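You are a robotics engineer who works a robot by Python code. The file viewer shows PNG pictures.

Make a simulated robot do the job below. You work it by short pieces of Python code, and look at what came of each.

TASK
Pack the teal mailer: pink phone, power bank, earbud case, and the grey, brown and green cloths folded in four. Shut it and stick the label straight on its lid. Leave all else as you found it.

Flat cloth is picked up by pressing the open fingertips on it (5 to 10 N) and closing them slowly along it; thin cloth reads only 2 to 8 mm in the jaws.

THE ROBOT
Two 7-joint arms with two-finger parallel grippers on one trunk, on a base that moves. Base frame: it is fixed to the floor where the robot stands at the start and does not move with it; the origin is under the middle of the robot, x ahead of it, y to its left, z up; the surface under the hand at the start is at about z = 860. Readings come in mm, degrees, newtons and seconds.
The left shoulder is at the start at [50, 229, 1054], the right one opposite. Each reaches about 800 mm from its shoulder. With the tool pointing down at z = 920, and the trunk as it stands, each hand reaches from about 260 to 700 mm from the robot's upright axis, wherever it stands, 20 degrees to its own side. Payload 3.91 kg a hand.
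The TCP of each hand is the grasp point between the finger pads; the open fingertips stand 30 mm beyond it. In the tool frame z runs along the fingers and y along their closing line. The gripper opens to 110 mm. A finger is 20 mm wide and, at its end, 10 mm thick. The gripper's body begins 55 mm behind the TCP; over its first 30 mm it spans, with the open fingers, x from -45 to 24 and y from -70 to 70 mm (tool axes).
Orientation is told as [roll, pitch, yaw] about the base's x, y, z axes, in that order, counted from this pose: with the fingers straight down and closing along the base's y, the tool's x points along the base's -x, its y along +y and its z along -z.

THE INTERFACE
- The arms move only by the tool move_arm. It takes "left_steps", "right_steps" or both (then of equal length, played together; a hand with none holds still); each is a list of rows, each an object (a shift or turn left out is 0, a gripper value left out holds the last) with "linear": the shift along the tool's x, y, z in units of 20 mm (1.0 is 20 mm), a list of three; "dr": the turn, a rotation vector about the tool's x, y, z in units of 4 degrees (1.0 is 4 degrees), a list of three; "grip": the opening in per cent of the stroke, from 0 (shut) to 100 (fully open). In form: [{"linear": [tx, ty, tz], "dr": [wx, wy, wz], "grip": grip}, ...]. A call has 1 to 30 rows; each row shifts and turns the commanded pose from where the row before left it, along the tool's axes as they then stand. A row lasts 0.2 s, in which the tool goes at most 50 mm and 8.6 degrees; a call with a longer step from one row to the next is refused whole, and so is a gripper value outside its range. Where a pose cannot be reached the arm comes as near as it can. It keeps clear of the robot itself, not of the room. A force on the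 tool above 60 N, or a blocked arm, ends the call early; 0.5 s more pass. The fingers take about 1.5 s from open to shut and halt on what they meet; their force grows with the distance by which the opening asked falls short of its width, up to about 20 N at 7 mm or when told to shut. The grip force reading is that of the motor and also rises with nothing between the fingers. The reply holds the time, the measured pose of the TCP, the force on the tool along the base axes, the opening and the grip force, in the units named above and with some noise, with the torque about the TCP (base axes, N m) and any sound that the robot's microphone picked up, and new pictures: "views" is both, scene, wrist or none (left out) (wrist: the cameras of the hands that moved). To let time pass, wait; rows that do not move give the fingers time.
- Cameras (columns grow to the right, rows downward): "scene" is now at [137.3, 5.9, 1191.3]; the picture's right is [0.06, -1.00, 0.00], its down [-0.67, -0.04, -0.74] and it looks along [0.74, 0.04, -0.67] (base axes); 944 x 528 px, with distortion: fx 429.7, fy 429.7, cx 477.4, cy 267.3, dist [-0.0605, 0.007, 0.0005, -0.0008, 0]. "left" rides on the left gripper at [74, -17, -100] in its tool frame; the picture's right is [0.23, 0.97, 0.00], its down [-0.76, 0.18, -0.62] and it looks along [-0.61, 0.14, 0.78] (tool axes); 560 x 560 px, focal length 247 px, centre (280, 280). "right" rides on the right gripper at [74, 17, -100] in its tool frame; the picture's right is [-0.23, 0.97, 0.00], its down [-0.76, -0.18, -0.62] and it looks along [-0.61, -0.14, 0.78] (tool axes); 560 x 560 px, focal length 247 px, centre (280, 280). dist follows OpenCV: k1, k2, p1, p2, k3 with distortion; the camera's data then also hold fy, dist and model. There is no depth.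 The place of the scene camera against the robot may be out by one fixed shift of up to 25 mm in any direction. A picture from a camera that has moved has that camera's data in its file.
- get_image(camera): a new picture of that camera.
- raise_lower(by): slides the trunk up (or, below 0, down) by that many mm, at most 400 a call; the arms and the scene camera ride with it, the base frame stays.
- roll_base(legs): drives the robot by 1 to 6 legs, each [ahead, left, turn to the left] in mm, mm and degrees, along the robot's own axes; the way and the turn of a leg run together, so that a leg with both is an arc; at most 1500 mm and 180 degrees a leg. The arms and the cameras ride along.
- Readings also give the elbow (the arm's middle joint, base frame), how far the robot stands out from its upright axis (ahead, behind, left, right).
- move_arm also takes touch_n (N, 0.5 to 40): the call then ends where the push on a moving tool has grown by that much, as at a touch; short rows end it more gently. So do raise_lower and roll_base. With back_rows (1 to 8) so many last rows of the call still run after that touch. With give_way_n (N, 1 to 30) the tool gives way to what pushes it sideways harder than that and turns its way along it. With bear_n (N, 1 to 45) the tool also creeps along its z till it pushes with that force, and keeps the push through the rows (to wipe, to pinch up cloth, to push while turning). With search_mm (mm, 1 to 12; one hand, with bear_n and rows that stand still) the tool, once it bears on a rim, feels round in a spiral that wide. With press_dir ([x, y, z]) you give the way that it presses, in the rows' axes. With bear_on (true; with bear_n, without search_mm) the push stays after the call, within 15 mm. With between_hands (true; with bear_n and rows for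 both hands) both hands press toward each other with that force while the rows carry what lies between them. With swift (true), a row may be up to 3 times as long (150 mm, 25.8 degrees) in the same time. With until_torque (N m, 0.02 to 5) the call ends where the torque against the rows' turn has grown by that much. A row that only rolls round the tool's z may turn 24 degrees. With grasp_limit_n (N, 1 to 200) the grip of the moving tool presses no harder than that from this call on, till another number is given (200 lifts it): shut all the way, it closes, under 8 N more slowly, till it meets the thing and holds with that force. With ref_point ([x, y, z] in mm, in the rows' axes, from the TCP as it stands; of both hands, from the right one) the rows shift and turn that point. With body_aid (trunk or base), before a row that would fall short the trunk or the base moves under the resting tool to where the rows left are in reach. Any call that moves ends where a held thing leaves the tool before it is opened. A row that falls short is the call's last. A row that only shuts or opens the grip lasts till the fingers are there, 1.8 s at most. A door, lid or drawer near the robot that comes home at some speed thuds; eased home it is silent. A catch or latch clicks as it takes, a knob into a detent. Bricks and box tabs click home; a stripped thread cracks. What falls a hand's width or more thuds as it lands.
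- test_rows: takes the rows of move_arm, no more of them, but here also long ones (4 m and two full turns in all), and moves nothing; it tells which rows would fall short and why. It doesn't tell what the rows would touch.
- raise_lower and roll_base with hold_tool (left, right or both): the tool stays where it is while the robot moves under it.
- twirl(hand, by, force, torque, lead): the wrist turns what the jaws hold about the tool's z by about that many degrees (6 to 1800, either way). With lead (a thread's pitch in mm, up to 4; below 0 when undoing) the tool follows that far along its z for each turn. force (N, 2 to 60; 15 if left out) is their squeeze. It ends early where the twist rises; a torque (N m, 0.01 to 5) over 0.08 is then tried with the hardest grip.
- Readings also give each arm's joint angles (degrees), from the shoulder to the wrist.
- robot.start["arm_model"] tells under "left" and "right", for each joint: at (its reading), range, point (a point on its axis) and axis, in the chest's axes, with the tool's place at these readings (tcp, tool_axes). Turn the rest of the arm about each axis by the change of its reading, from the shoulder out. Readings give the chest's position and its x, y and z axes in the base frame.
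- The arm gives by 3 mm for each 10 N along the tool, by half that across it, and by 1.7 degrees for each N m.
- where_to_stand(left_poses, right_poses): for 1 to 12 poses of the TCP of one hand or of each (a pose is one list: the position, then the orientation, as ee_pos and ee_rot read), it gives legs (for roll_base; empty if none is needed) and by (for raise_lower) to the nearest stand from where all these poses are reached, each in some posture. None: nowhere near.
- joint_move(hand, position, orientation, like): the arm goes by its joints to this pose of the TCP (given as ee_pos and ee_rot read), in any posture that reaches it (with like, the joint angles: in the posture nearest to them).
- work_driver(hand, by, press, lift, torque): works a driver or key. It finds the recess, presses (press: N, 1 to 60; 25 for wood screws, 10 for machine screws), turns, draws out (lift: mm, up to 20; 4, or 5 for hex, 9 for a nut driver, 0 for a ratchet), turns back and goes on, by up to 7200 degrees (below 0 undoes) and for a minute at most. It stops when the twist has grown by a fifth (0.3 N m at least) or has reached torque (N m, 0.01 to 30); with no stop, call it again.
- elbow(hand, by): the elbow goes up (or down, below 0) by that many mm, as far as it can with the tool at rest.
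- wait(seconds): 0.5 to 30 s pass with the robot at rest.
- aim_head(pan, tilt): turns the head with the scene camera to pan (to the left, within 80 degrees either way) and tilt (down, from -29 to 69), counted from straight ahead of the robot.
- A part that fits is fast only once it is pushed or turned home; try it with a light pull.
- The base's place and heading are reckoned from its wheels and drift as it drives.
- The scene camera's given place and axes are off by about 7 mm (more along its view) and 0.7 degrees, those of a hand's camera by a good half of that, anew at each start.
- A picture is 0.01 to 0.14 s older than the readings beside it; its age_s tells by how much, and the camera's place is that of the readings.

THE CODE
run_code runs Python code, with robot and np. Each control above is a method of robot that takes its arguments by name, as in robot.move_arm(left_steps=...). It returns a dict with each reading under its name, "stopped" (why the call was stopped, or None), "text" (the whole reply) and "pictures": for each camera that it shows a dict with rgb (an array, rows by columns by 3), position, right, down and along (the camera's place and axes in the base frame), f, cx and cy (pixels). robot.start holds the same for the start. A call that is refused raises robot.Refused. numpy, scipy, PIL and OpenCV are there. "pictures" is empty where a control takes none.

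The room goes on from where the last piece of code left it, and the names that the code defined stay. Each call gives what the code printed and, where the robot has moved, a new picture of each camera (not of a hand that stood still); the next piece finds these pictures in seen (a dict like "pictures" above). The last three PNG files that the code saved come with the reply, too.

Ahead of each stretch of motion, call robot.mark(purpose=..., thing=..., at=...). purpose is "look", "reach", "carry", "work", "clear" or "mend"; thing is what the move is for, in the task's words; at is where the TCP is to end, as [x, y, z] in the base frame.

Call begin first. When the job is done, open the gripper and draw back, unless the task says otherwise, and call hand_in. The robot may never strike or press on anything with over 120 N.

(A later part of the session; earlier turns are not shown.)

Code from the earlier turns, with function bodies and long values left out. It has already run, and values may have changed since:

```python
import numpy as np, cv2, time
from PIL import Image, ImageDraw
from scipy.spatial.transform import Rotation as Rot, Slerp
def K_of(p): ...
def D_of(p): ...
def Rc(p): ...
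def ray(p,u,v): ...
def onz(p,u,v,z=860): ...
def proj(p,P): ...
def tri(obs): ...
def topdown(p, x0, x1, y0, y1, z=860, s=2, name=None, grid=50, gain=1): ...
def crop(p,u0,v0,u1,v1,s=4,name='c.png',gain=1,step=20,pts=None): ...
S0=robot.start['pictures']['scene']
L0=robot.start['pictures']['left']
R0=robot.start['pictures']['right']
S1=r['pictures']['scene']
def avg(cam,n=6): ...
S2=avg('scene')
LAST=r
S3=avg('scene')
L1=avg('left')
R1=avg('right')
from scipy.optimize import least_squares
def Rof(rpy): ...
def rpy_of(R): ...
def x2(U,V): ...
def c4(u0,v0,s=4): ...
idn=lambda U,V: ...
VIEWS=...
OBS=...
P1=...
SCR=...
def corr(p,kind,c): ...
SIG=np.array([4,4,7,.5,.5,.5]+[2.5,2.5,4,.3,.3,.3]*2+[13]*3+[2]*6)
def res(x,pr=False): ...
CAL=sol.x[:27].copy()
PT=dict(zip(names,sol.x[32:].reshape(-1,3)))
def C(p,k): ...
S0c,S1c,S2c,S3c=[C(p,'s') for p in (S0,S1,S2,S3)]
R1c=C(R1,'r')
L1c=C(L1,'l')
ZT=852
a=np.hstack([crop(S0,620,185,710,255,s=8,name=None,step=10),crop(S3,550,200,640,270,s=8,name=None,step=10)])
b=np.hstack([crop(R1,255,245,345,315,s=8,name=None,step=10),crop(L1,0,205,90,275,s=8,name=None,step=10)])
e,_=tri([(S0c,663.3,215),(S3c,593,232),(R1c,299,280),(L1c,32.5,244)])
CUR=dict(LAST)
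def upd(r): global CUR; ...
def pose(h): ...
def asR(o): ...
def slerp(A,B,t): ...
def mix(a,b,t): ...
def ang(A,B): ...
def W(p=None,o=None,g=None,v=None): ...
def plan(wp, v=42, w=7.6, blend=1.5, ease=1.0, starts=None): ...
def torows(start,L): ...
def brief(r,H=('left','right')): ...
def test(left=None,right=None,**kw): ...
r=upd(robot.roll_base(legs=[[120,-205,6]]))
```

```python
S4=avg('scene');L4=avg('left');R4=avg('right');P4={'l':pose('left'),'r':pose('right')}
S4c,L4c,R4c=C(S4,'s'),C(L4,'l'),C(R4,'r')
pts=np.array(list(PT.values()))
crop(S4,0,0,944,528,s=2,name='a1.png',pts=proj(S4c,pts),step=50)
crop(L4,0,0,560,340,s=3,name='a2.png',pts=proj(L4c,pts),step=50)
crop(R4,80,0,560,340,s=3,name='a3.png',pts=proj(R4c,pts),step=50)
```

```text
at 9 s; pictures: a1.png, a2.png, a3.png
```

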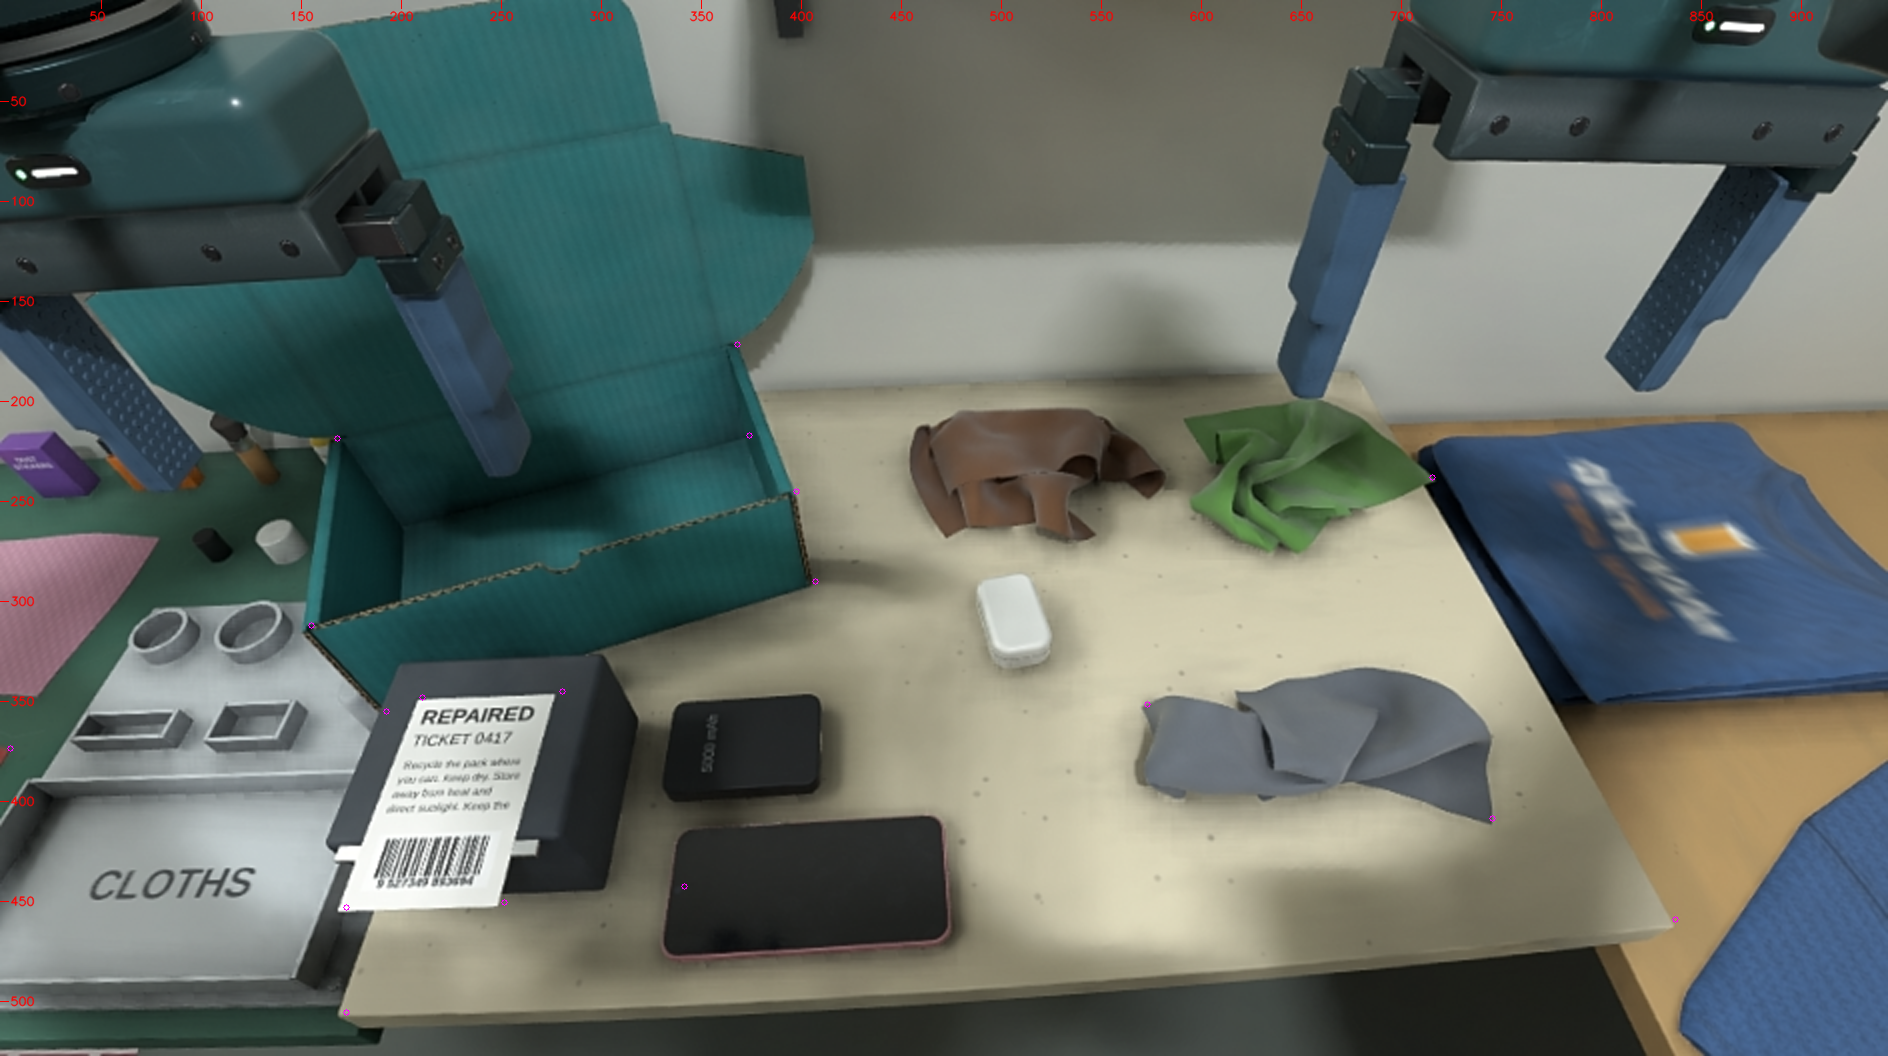

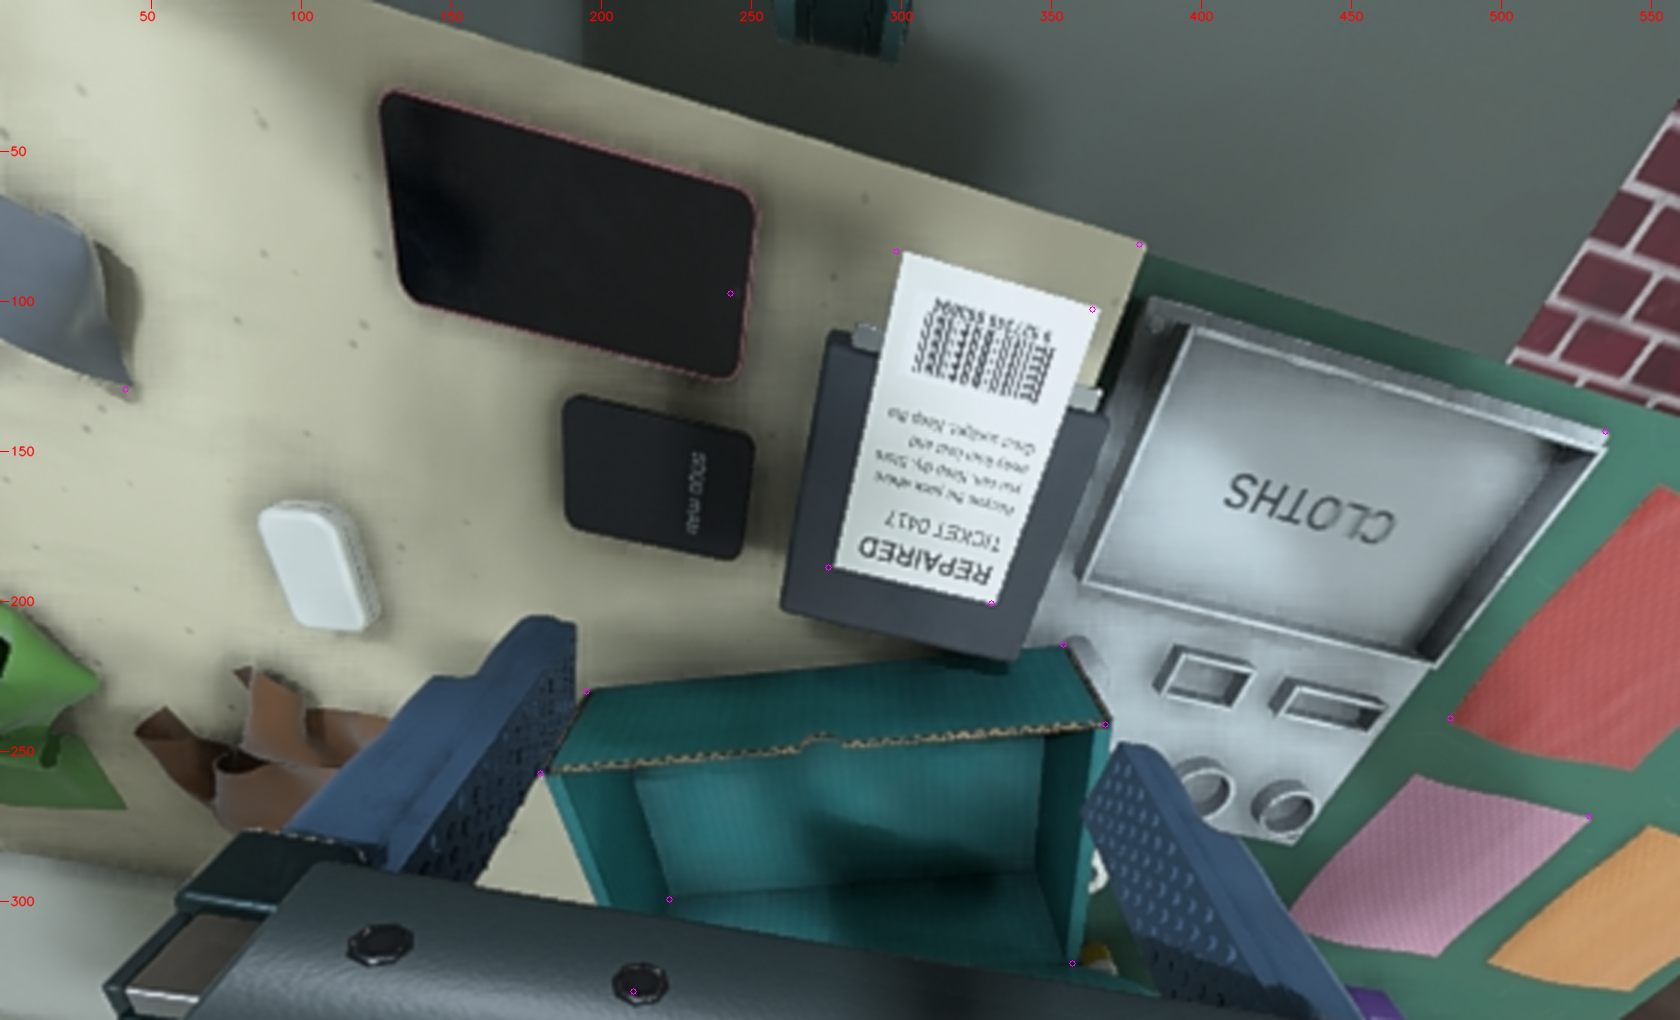

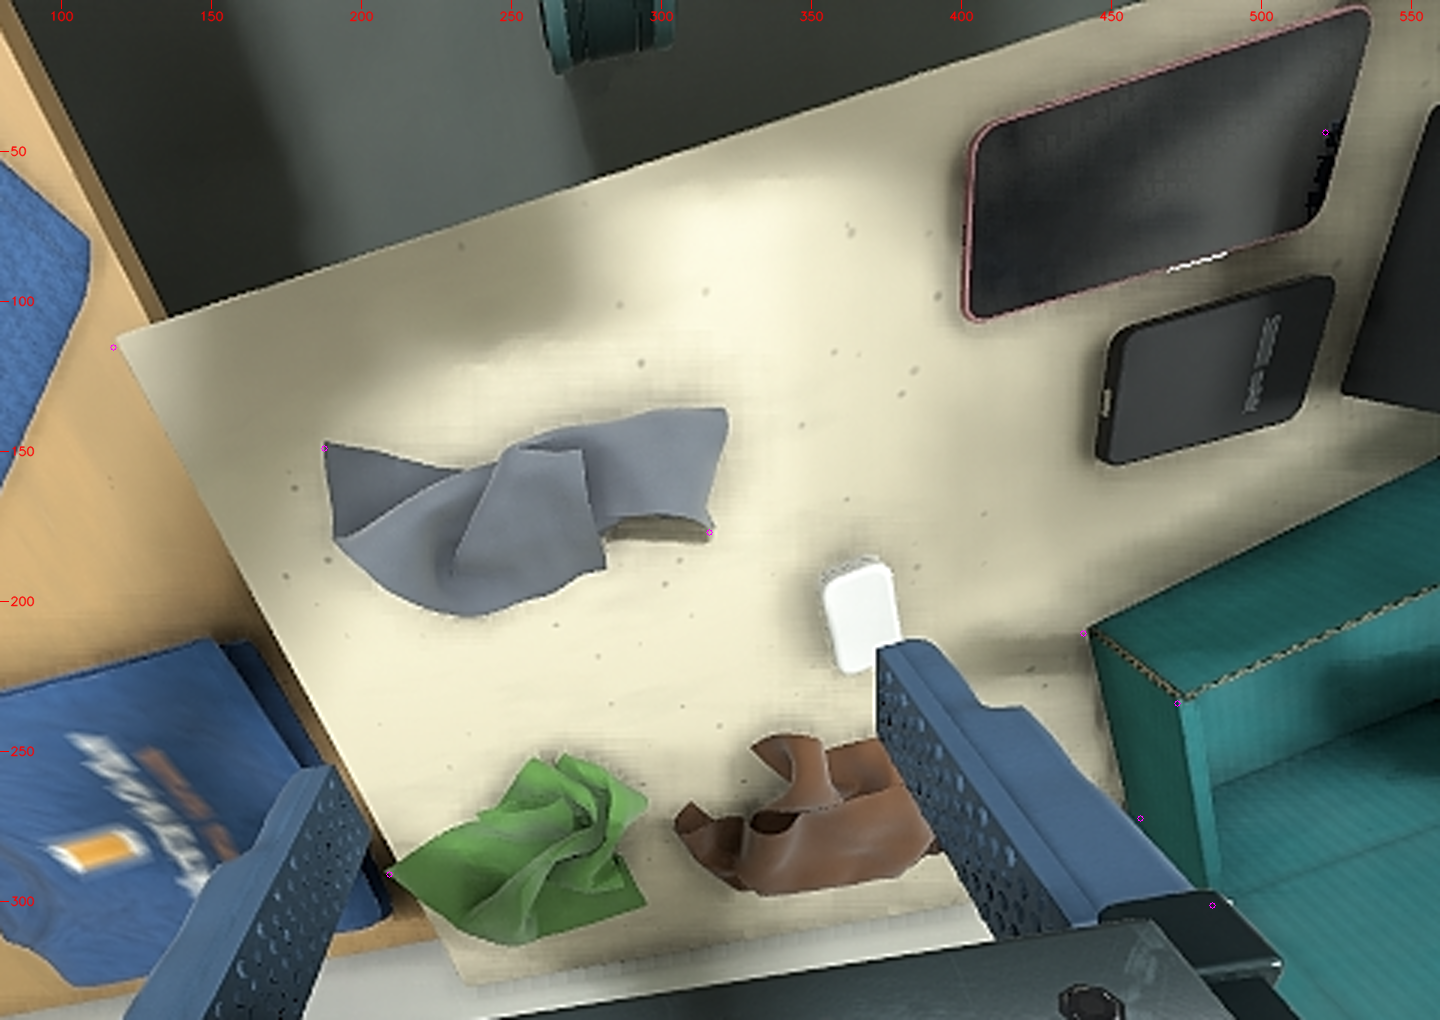

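```python
VIEWS.update({'S4':(S4,'s',x2),'L4':(L4,'l',c4(0,0,3)),'R4':(R4,'r',c4(80,0,3)),'S2':(S2,'s',x2)})
add={'labTL':dict(S4=(416,700),L4=(996,603)),'labTR':dict(S4=(555,694),L4=(833,567)),'labBR':dict(S4=(498,906),L4=(903,251)),'labBL':dict(S4=(339,911),L4=(1099,308)),
'tabFL':dict(S4=(339,1016),L4=(1146,244)),'tabFR':dict(S4=(1673,926),R4=(116,339)),
'bFLt':dict(S4=(306,628),L4=(1110,723)),'bFRt':dict(S4=(793,494),L4=(545,773),R4=(1183,699)),'bFLb':dict(L4=(1067,644)),'bFRb':dict(S4=(810,584),L4=(588,690),R4=(1090,629)),
'greyR':dict(S4=(1492,824),R4=(325,440)),'greyL':dict(S4=(1143,708),R4=(714,528),L4=(131,390)),'greenR':dict(S4=(1431,481),R4=(385,872)),'plate':dict(L4=(1609,434)),
'bBRt':dict(S4=(734,346)),'bBLt':dict(S4=(333,439)),'red':dict(L4=(1454,719)),'pink':dict(L4=(1592,818))}
for n,d in add.items(): OBS[n].update(d)
OBS['lidR']=dict(S1=(1022,353),S3=(876,55),S4=(668,123),S2=(683,920))
OBS['wingR']=dict(S1=(1109,381),S3=(975,86),S4=(803,157),S2=(782,934))
OBS['lidL']=dict(S1=(674,401),S3=(488,132),S2=(237,1049))
OBS['wingL']=dict(S0=(433,66),S4=(88,295))
OBS['brack']=dict(S1=(1106,293),S4=(790,38),S2=(770,838))
OBS['tabBR']=dict(S4=(1356,371),S3=(1404,274),R4=(468,985))
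OBS['bBLin']=dict(S4=(404,526),L4=(1036,870))
names=list(OBS)
def drift(p,d):
    q=dict(p);Rz=Rot.from_euler('z',d[2],degrees=True).as_matrix();c0=np.array([550,-100,0.])
    q['position']=Rz@(p['position']-c0)+c0+[d[0],d[1],0]
    for k in('right','down','along'): q[k]=Rz@p[k]
    return q
def res(x,pr=False):
    c=x[:27];sc=x[27:32];d=x[32:35];X=x[35:].reshape(-1,3);out=[c/SIG,[(sc[0]-24)/1],d/[6,6,.5]]
    V={k:corr(v[0],v[1],c) for k,v in VIEWS.items()}
    V2={k:(v if k[1]=='4' else drift(v,d)) for k,v in V.items()}
    for n,Xp in zip(names,X):
        e=[proj(V2[v],Xp)[0]-VIEWS[v][2](*uv) for v,uv in OBS[n].items()];out+=[q/.6 for q in e]
        if pr: print(n,Xp.round(1),[round(float(np.linalg.norm(q)),1) for q in e])
    sp=np.array([[sc[0],sc[1],sc[3]],[sc[0],sc[2],sc[4]],[sc[0],-sc[2],sc[4]],[sc[0],-sc[1],sc[3]]])
    for v,P,h,i,uv in SCR:
        Xp=P[h][0]+P[h][1]@sp[i]+(c[21:24] if h=='l' else c[24:27]);e=proj(V[v],Xp)[0]-VIEWS[v][2](*uv);out.append(e/1.2)
    return np.concatenate(out)
X0=[tri([(C(VIEWS[v][0],VIEWS[v][1]),*VIEWS[v][2](*uv)) for v,uv in OBS[n].items()])[0] for n in names]
sol=least_squares(res,np.concatenate([CAL,[24,45,25,-60,-60,0,0,0],np.ravel(X0)]),loss='soft_l1')
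res(sol.x,True);CAL=sol.x[:27].copy();print(CAL.reshape(-1,3),sol.x[27:35]);DR=sol.x[32:35]
PT=dict(zip(names,sol.x[35:].reshape(-1,3)))
S4c,L4c,R4c=C(S4,'s'),C(L4,'l'),C(R4,'r')
Image.fromarray(np.hstack([topdown(p,380,580,-200,10,z=860.5,s=3,grid=20) for p in (S4c,L4c,R4c)])).save('a2.png')
```

```text
labTL [500.2 115.  929.6] [0.5, 0.5, 0.6, 0.3, 0.2, 0.4, 0.4]
labTR [509.5  38.8 928. ] [0.1, 0.2, 0.2, 0.3, 0.6, 0.5]
labBR [395.5  26.9 927.1] [0.3, 0.5, 0.5, 0.6, 0.4, 0.1, 0.5]
labBL [387.5 102.7 927. ] [0.6, 0.1, 0.4, 0.1, 0.4, 0.4, 0.3]
tabFL [357.1 130.9 850.9] [0.4, 0.2, 0.6, 2.6, 0.4, 0.2]
tabFR [ 433.6 -584.7  852.1] [0.2, 0.0, 0.2, 0.4, 0.6]
bFLt [532.5 189.9 945.8] [0.5, 0.1, 1.1, 0.3, 0.2, 0.1, 0.3]
bFRt [650.5 -70.8 946.9] [0.0, 0.6, 0.1, 0.8, 0.4, 0.4, 0.3]
bFLb [529.8 188.6 857. ] [0.4, 0.3, 1.0, 4.1, 0.2, 0.2]
bFRb [649.9 -71.7 856.8] [0.9, 0.1, 0.3, 0.1, 0.5, 0.5, 0.1]
greyR [ 490.2 -497.7  854.9] [0.4, 0.2, 0.5, 0.2, 0.6, 0.4]
greyL [ 560.  -297.8  857.7] [0.2, 0.1, 0.7, 0.3, 0.5, 0.2, 0.8]
greenR [ 788.7 -560.1  849.3] [0.2, 0.6, 0.4, 0.7, 1.1]
plate [341.5 421.3 818.3] [0.3, 0.7, 0.5, 0.3]
dot [430.6 -33.8 861.2] [0.3, 1.1, 0.5, 0.3]
bBRt [804.7   1.3 947.7] [0.1, 0.1, 0.4, 0.1]
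bBLt [690.6 262.1 945.4] [0.1, 0.5, 0.7, 0.2]
bBRin [806.8   8.3 854.5] [0.6, 0.2, 0.6]
red [504.1 483.9 816.6] [0.1, 0.2, 0.2, 0.1, 0.1]
pink [536.6 653.4 813.7] [0.3, 0.5, 0.2, 0.2, 0.4]
lidR [ 801.    10.8 1116.6] [0.3, 0.4, 0.2, 0.2]
wingR [ 835.8  -62.8 1080.4] [0.8, 0.1, 0.1, 0.8]
lidL [ 698.7  254.8 1113.1] [0.2, 0.3, 0.5]
wingL [ 664.9  329.8 1078.1] [0.5, 0.5]
brack [ 871.3  -56.2 1144.6] [0.4, 0.5, 0.3]
tabBR [ 915.5 -526.6  860.9] [0.6, 1.0, 0.3]
bBLin [693.1 255.6 853.6] [0.1, 0.1]
[[ 0.37 -5.59  6.65]
 [-0.05 -0.04  0.01]
 [-1.89  0.32 -1.75]
 [-0.36 -0.49  0.07]
 [ 0.2  -5.95 -2.63]
 [ 0.05  0.06 -0.33]
 [ 6.82 -5.21  3.69]
 [-0.01  1.3  -2.  ]
 [-0.14 -1.11  1.78]] [ 23.6   46.18  25.3  -59.89 -59.83  -2.17   2.21  -0.16]
at 9 s; pictures: a2.png
```

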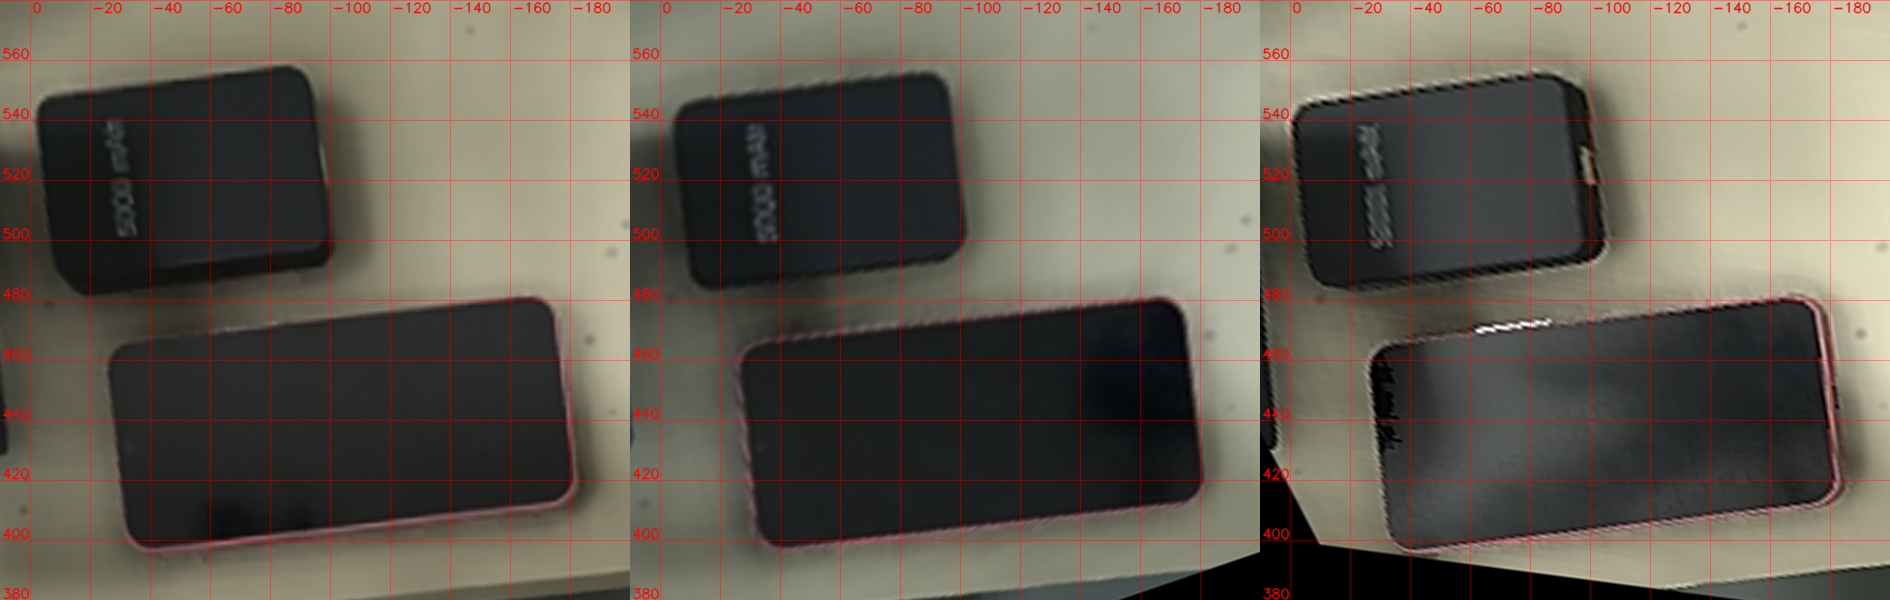

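```python
def go(left=None,right=None,v=42,w=7.6,blend=1.5,ease=1.0,check=True,show=True,extra=None,**kw):
    wp={h:x for h,x in (('left',left),('right',right)) if x}
    if check:
        t=test(left=left,right=right,v=v,w=w,blend=blend,ease=ease)
        if not t['text'].startswith('every row is in reach'): raise RuntimeError(t['text'])
    P,st=plan(wp,v=v,w=w,blend=blend,ease=ease);rows={h:torows(st[h],P[h]) for h in wp}
    if extra:
        for h in wp: rows[h]+=extra[h] if isinstance(extra,dict) else extra
    n=len(next(iter(rows.values())));k=int(np.ceil(n/30));m=int(np.ceil(n/k))
    for i in range(0,n,m):
        r=upd(robot.move_arm(**{h+'_steps':rows[h][i:i+m] for h in wp},**kw))
        if r['stopped']: break
    if show: brief(r,list(wp))
    return r
def grip(h,mm,show=True,n=1,**kw):
    H=['left','right'] if h=='both' else [h]
    r=upd(robot.move_arm(**{k+'_steps':[{'grip':mm/1.1}]*n for k in H},**kw))
    if show: brief(r,H)
    return r
def mark(p,t,at): robot.mark(purpose=p,thing=t,at=[float(round(x,1)) for x in at])
OFF={'left':CAL[21:24].copy(),'right':CAL[24:27].copy()}
BC=np.array([669.6,95.6,0]);BY=24.35
def box(u,v,z):
    a=np.radians(BY);return BC+u*np.array([np.sin(a),-np.cos(a),0])+v*np.array([np.cos(a),np.sin(a),0])+[0,0,z]
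gp=np.array([439.9,-113.2,0])-OFF['left']*[1,1,0]
print(test(left=[W(gp+[0,0,925],96.8),W(gp+[0,0,884]),W(gp+[0,0,1020]),W(box(-34,-15,1020),114.35),W(box(-34,-15,888))])['text'])
mark('reach','pink phone',gp+[0,0,884])
r=go(left=[W(gp+[0,10,985],85,82),W(gp+[0,0,922],96.8)])
```

```text
every row is in reach
t=12.3 stopped=None
 left: [440.3, -115.4, 921.6] [-0.1, -0.1, 96.8] F=[0.0, -0.2, 0.1] open=81.9 gf=0.1 q=[99.2, 19.6, -118.0, 120.5, -95.2, 64.4, 11.0]
 left joints allow a turn about the tool's z of: [180.0, -160.0]
at 12 s; pictures: scene, left
```

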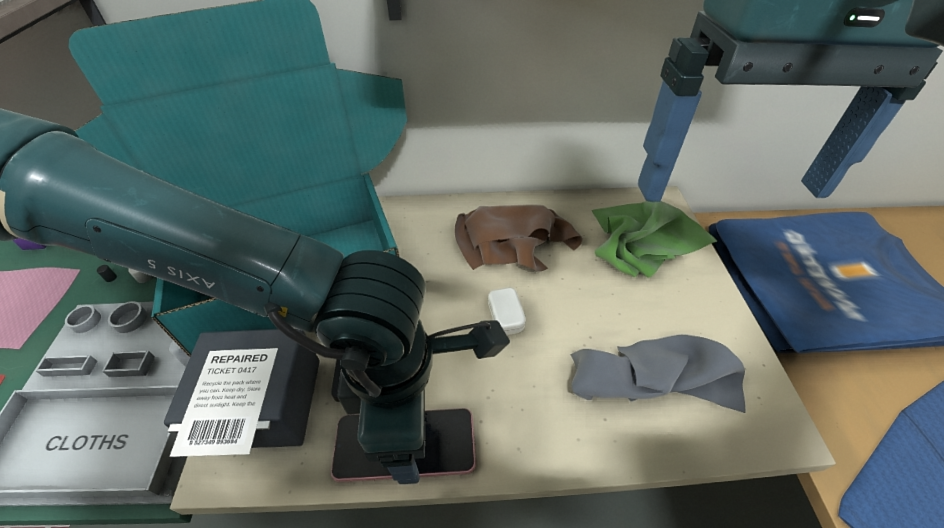

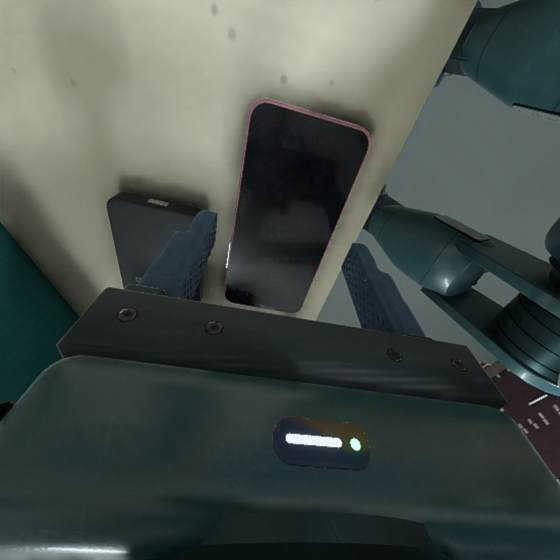

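```python
def tips(h,op=None,z=30):
    p,R=pose(h);p=p+OFF[h];op=CUR[h+'_opening'] if op is None else op
    return [np.array([p+R@np.array([x,s*y,z]) for x,y in((-10,op/2),(10,op/2),(10,op/2+10),(-10,op/2+10))]) for s in(1,-1)]
def tdv(p,x0,x1,y0,y1,z,s=3,polys=(),name=None,grid=20,gain=1):
    im=topdown(p,x0,x1,y0,y1,z=z,s=s,grid=grid,gain=gain)
    for P in polys: cv2.polylines(im,[np.array([[(y1-q[1])*s,(x1-q[0])*s] for q in P]).round().astype(np.int32)],True,(0,255,255),1,cv2.LINE_AA)
    if name: Image.fromarray(im).save(name)
    return im
Lp=C(seen['left'],'l')
tdv(Lp,380,560,-200,0,861,s=4,polys=tips('left'),name='a1.png',gain=1.5)
crop(Lp,160,170,420,330,s=5,name='a2.png',gain=1.8,pts=proj(Lp,np.vstack(tips('left'))))
```

```text
at 12 s; pictures: a1.png, a2.png
```

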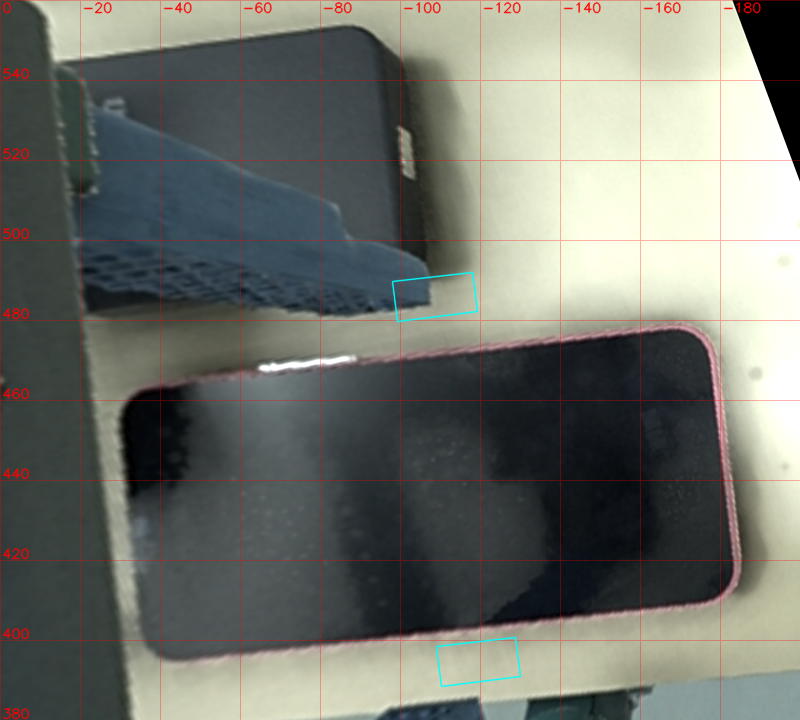

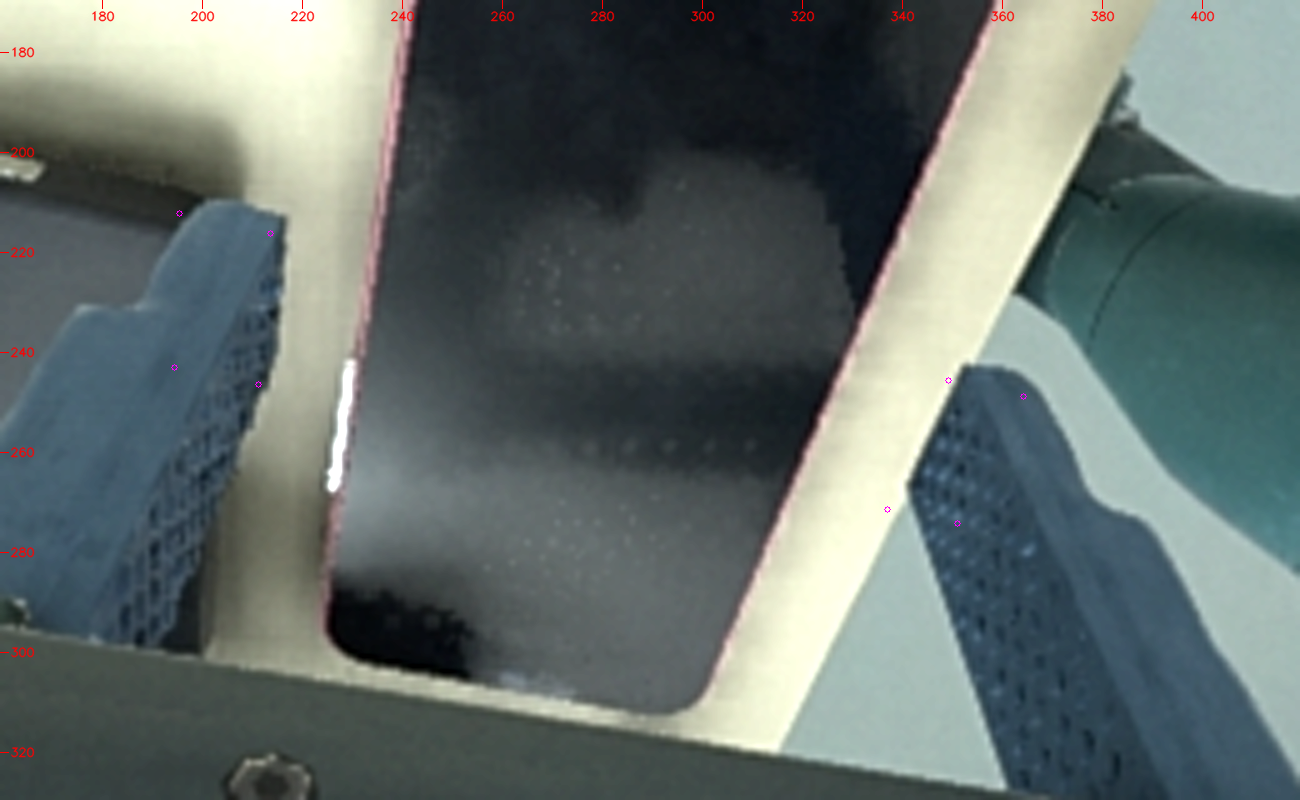

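```python
L5=seen['left'];P5={'l':pose('left')}
VIEWS['L5']=(L5,'l',idn)
TIP=[('L1',P1,'l',(1,-55),(768,515)),('L1',P1,'l',(-1,-55),(766,632)),('L1',P1,'l',(1,55),(1489,674)),('L1',P1,'l',(-1,55),(1443,768)),
('R1',P1,'r',(1,55),(1168,628)),('R1',P1,'r',(-1,55),(1169,738)),('R1',P1,'r',(1,-55),(452,781)),('R1',P1,'r',(-1,-55),(495,872)),
('L5',P5,'l',(1,-41),(217,213)),('L5',P5,'l',(1,41),(352.5,242.5)),('L5',P5,'l',(-1,41),(341.5,266.5))]
res0=res
def res2(x,pr=False):
    c=x[:27];out=[res0(x[:-3],pr),(x[-3:]-[10,0,30])/[1,.5,1]];ee=[]
    for v,P,h,(sx,y),uv in TIP:
        Xp=P[h][0]+P[h][1]@np.array([sx*x[-3],y+np.sign(y)*x[-2],x[-1]])+(c[21:24] if h=='l' else c[24:27]);e=proj(corr(VIEWS[v][0],h,c),Xp)[0]-VIEWS[v][2](*uv);out.append(e/.5);ee.append(e)
    if pr: print(np.round(ee,1).tolist())
    return np.concatenate(out)
sol2=least_squares(res2,np.concatenate([sol.x,[10,0,30]]),loss='soft_l1');res2(sol2.x,True)
CAL=sol2.x[:27].copy();print(CAL.reshape(-1,3),sol2.x[27:35],sol2.x[-3:]);DR=sol2.x[32:35]
PT=dict(zip(names,sol2.x[35:-3].reshape(-1,3)));OFF={'left':CAL[21:24].copy(),'right':CAL[24:27].copy()}
S4c,L4c,R4c=C(S4,'s'),C(L4,'l'),C(R4,'r');Lp=C(L5,'l')
Image.fromarray(np.hstack([tdv(p,380,560,-200,0,861,s=3,polys=tips('left'),gain=1.3) for p in (Lp,S4c,L4c)])).save('a1.png')
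```

```text
labTL [501.6 114.4 931.2] [0.5, 0.5, 0.6, 0.3, 0.3, 0.4, 0.4]
labTR [510.9  38.2 929.7] [0.2, 0.2, 0.2, 0.3, 0.5, 0.5]
labBR [397.   26.5 928.9] [0.3, 0.5, 0.5, 0.7, 0.5, 0.2, 0.5]
labBL [389.1 102.2 928.7] [0.7, 0.2, 0.4, 0.1, 0.4, 0.5, 0.3]
tabFL [358.7 130.4 852.6] [0.5, 0.2, 0.5, 2.6, 0.4, 0.2]
tabFR [ 434.6 -584.9  854.4] [0.2, 0.1, 0.2, 0.4, 0.6]
bFLt [533.9 189.1 947.4] [0.6, 0.2, 1.1, 0.3, 0.1, 0.1, 0.3]
bFRt [651.6 -71.3 948.7] [0.0, 0.7, 0.1, 0.7, 0.5, 0.4, 0.3]
bFLb [531.2 187.8 858.8] [0.3, 0.3, 1.0, 4.0, 0.2, 0.3]
bFRb [651.  -72.4 858.7] [0.9, 0.1, 0.3, 0.1, 0.5, 0.5, 0.1]
greyR [ 491.2 -498.1  857. ] [0.4, 0.3, 0.5, 0.2, 0.6, 0.4]
greyL [ 561.1 -298.3  859.7] [0.3, 0.2, 0.7, 0.3, 0.5, 0.2, 0.8]
greenR [ 789.6 -560.8  851.3] [0.3, 0.6, 0.4, 0.8, 1.0]
plate [343.5 420.5 819.8] [0.2, 0.6, 0.5, 0.3]
dot [431.9 -34.2 863.1] [0.3, 1.1, 0.6, 0.4]
bBRt [805.8   0.5 949.3] [0.1, 0.1, 0.4, 0.1]
bBLt [692.1 261.2 946.8] [0.1, 0.4, 0.7, 0.2]
bBRin [808.1   7.4 856. ] [0.6, 0.2, 0.6]
red [506.  482.8 818. ] [0.1, 0.2, 0.2, 0.1, 0.1]
pink [538.6 652.3 814.9] [0.2, 0.5, 0.3, 0.3, 0.3]
lidR [ 802.    10.1 1118.2] [0.3, 0.4, 0.1, 0.2]
wingR [ 836.7  -63.5 1082.1] [0.8, 0.1, 0.1, 0.9]
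lidL [ 701.4  254.5 1114. ] [0.3, 0.3, 0.5]
wingL [ 666.4  328.9 1079.3] [0.5, 0.5]
brack [ 871.9  -57.  1146.2] [0.4, 0.5, 0.3]
tabBR [ 915.9 -527.1  863.2] [0.5, 1.1, 0.4]
bBLin [694.2 254.4 855.3] [0.1, 0.2]
[[0.3, -0.3], [0.2, -0.8], [0.7, -0.8], [-0.4, -1.0], [0.1, -0.3], [0.0, 0.1], [-1.7, 0.4], [0.0, 0.2], [-2.2, 1.0], [-2.9, 0.8], [-3.1, 0.7]]
[[ 0.26 -5.45  6.41]
 [-0.02 -0.11  0.01]
 [-2.31  2.48 -2.16]
 [-0.42 -0.4   0.06]
 [ 0.6  -3.8  -3.13]
 [ 0.04  0.13 -0.32]
 [ 8.62 -5.14  5.26]
 [ 0.22  1.33 -2.25]
 [-0.4  -1.15  1.91]] [ 22.08  46.25  25.34 -61.49 -61.42  -1.9    2.15  -0.17] [ 9.23  0.04 30.21]
at 12 s; pictures: a1.png
```

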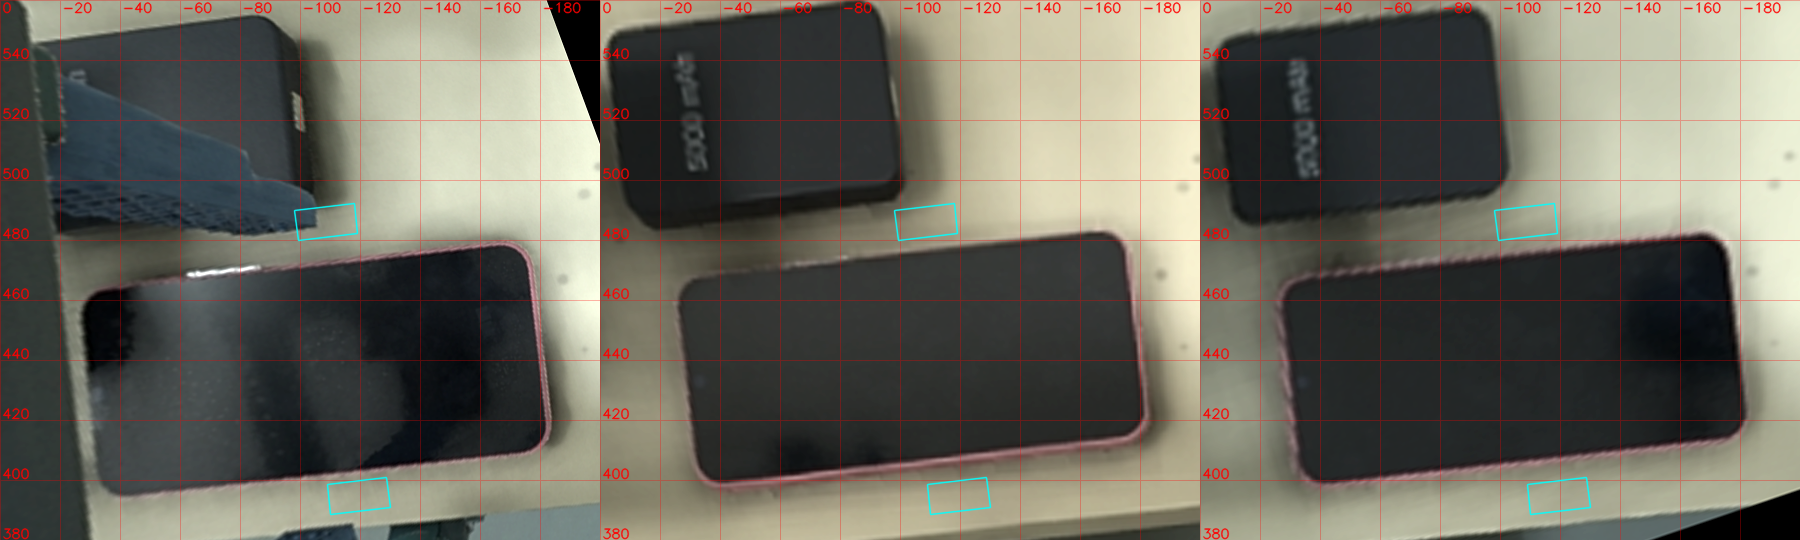

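```python
def down(h,z,xy=None,n=4,back=1.2,step=5,g=None,show=True,o=None):
    # guarded descent along base -z, then ease up by back
    p,R=pose(h);tgt=np.array([*(p[:2] if xy is None else xy[:2]),z]);Rt=R if o is None else asR(o)
    N=max(int(np.ceil(np.linalg.norm(tgt-p)/step)),1)
    L=[(p+(tgt-p)*(i+1)/N,slerp(R,Rt,(i+1)/N),None) for i in range(N)]
    kw={}
    if back: L.append((tgt+[0,0,back],Rt,None));kw['back_rows']=1
    r=upd(robot.move_arm(**{h+'_steps':torows((p,R),L)},touch_n=n,**kw))
    if show: brief(r,[h])
    return r
r=go(left=[W([438.6,-115,897],96.8)],v=20,show=False)
r=down('left',878,n=3,step=3,back=1.5)
```

```text
t=15.3 stopped=None
 left: [438.4, -115.2, 891.3] [0.0, -0.1, 96.8] F=[0.0, -0.1, 0.1] open=81.9 gf=0.0 q=[95.4, 18.5, -120.4, 118.7, -99.9, 62.6, 12.3]
 left joints allow a turn about the tool's z of: [180.0, -160.0]
 a touch in row 5; it went on from row 8
at 15 s; pictures: scene, left
```

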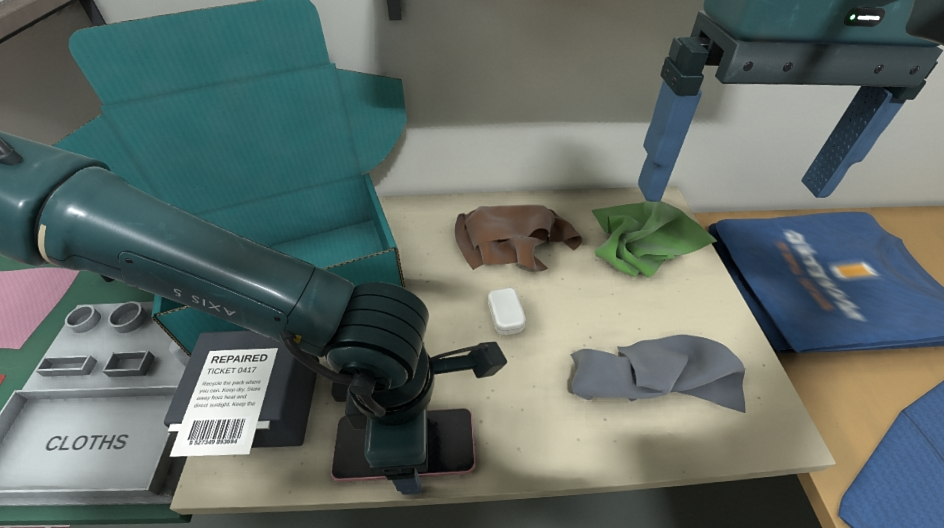

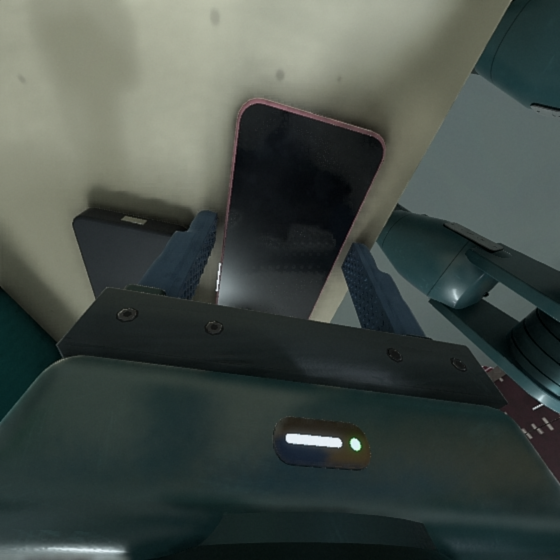

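```python
L6=seen['left'];L6c=C(L6,'l')
def blob(p,u,v,r=7):
    g=p['rgb'].astype(float).mean(2);u,v=int(round(u)),int(round(v));w=g[v-r:v+r+1,u-r:u+r+1];w=cv2.GaussianBlur(w,(0,0),1)
    d=np.clip(np.median(w)-w-.35*(np.median(w)-w.min()),0,None);yy,xx=np.mgrid[-r:r+1,-r:r+1];return u+(d*xx).sum()/d.sum(),v+(d*yy).sum()/d.sum()
for a,b in (((283,79),(280,75)),((232,35),(215,17)),((73,82),(22,79)),((331,82),(339,79))):
    print(tri([(Lp,*blob(Lp,*a)),(L6c,*blob(L6c,*b))]))
print(np.vstack(tips('left'))[:,2])
Image.fromarray(np.hstack([tdv(p,380,560,-240,-40,z,s=3,polys=tips('left'),gain=1.3) for p,z in ((L6c,867),(Lp,867),(L6c,862))])).save('a1.png')
crop(L6c,160,170,420,330,s=5,name='a2.png',gain=1.8,pts=proj(L6c,np.vstack(tips('left'))))
```

```text
(array([ 466.84, -187.  ,  874.26]), [0.3, 0.3])
(array([ 496.44, -195.36,  853.53]), [0.2, 0.2])
(array([ 572.71, -147.57,  851.96]), [0.1, 0.1])
(array([ 447.27, -192.09,  891.42]), [0.1, 0.1])
[859.06 859.03 859.03 859.06 859.06 859.03 859.03 859.06]
at 15 s; pictures: a1.png, a2.png
```

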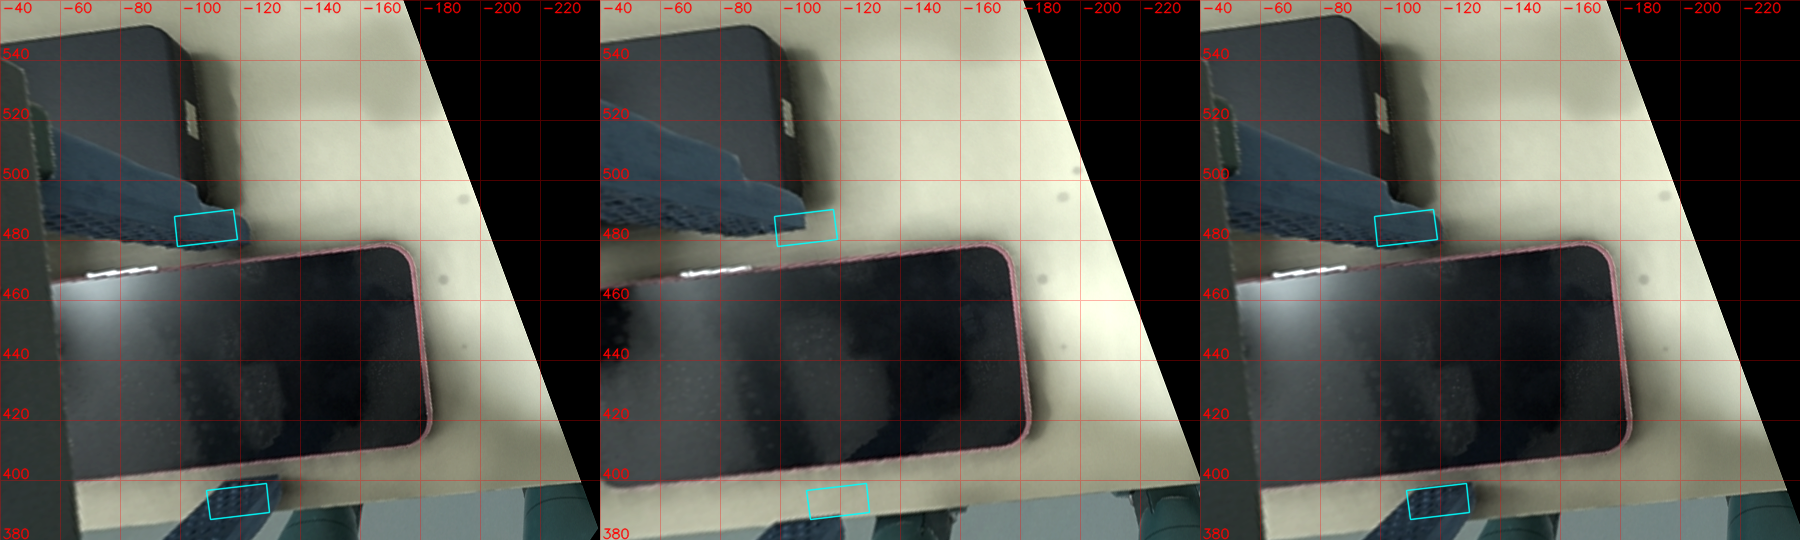

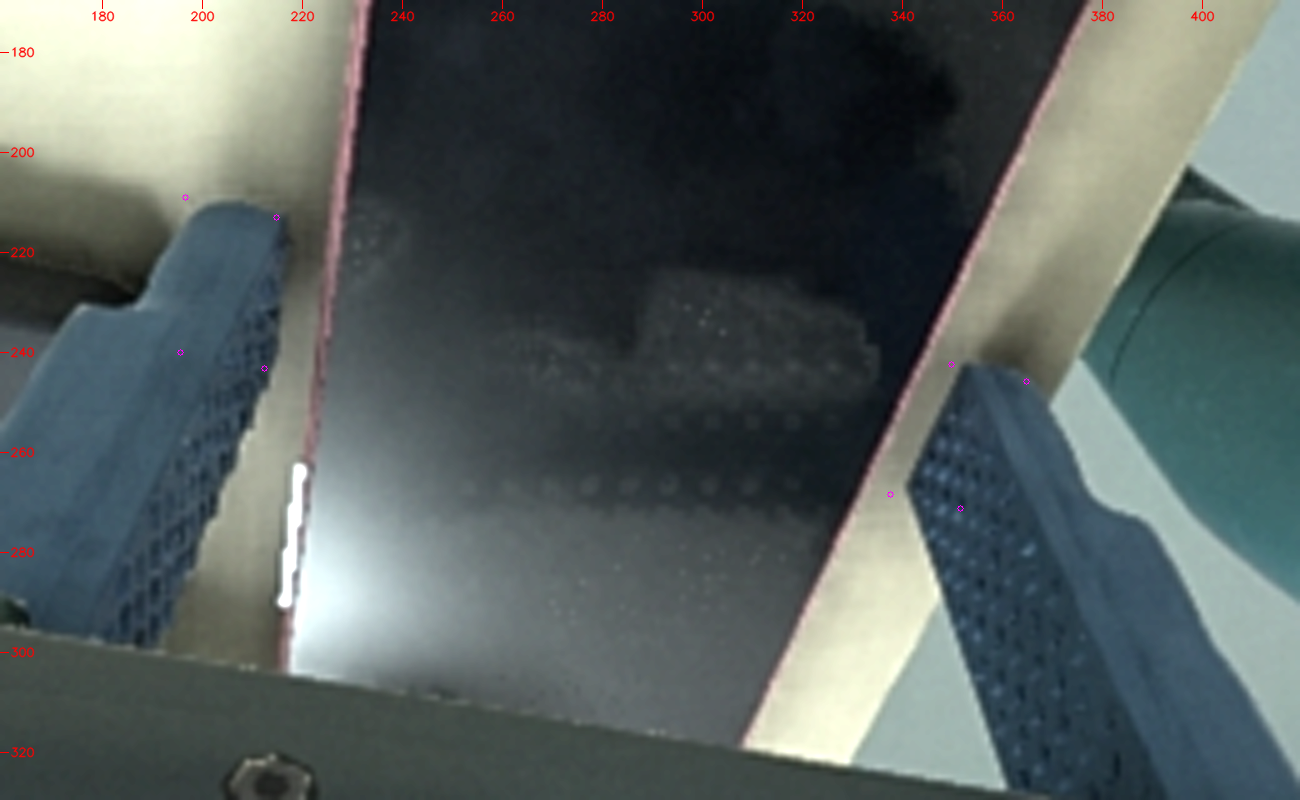

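```python
ZT=853.5
sp=[(280,75),(215,17),(22,79),(339,79)]
for uv in sp:
    b=blob(L6c,*uv);X=onz(L6c,*b,ZT)
    q=proj(S4c,X)[0];Y=onz(S4c,*blob(S4c,*q,r=5),ZT)
    q=proj(L4c,X)[0];Z=onz(L4c,*blob(L4c,*q,r=5),ZT)
    print(X,Y,Z)
r=upd(robot.wait(seconds=0.5)) if False else None
print(robot.get_image(camera='left')['text'])
```

```text
[ 466.83 -187.72  853.5 ] [ 466.4  -183.38  853.5 ] [ 465.22 -183.84  853.5 ]
[ 496.4  -195.53  853.5 ] [ 501.58 -194.16  853.5 ] [ 500.56 -194.9   853.5 ]
[ 571.58 -148.11  853.5 ] [ 576.92 -146.35  853.5 ] [ 569.81 -145.58  853.5 ]
[ 440.26 -194.77  853.5 ] [ 438.24 -189.72  853.5 ] [ 436.14 -190.22  853.5 ]
taken
at 15 s; pictures: none, as the robot has not moved
```

```python
r=upd(robot.move_arm(left_steps=[{'linear':[0,0,.1],'grip':78/1.1},{'grip':0}]));brief(r,['left'])
```

```text
t=16.4 stopped=None
 left: [438.4, -115.3, 889.9] [-0.1, -0.1, 96.8] F=[0.0, 0.8, 2.9] open=71.5 gf=19.7 q=[95.2, 18.4, -120.5, 118.6, -100.1, 62.5, 12.3]
 left joints allow a turn about the tool's z of: [180.0, -180.0]
at 16 s; pictures: scene, left
```

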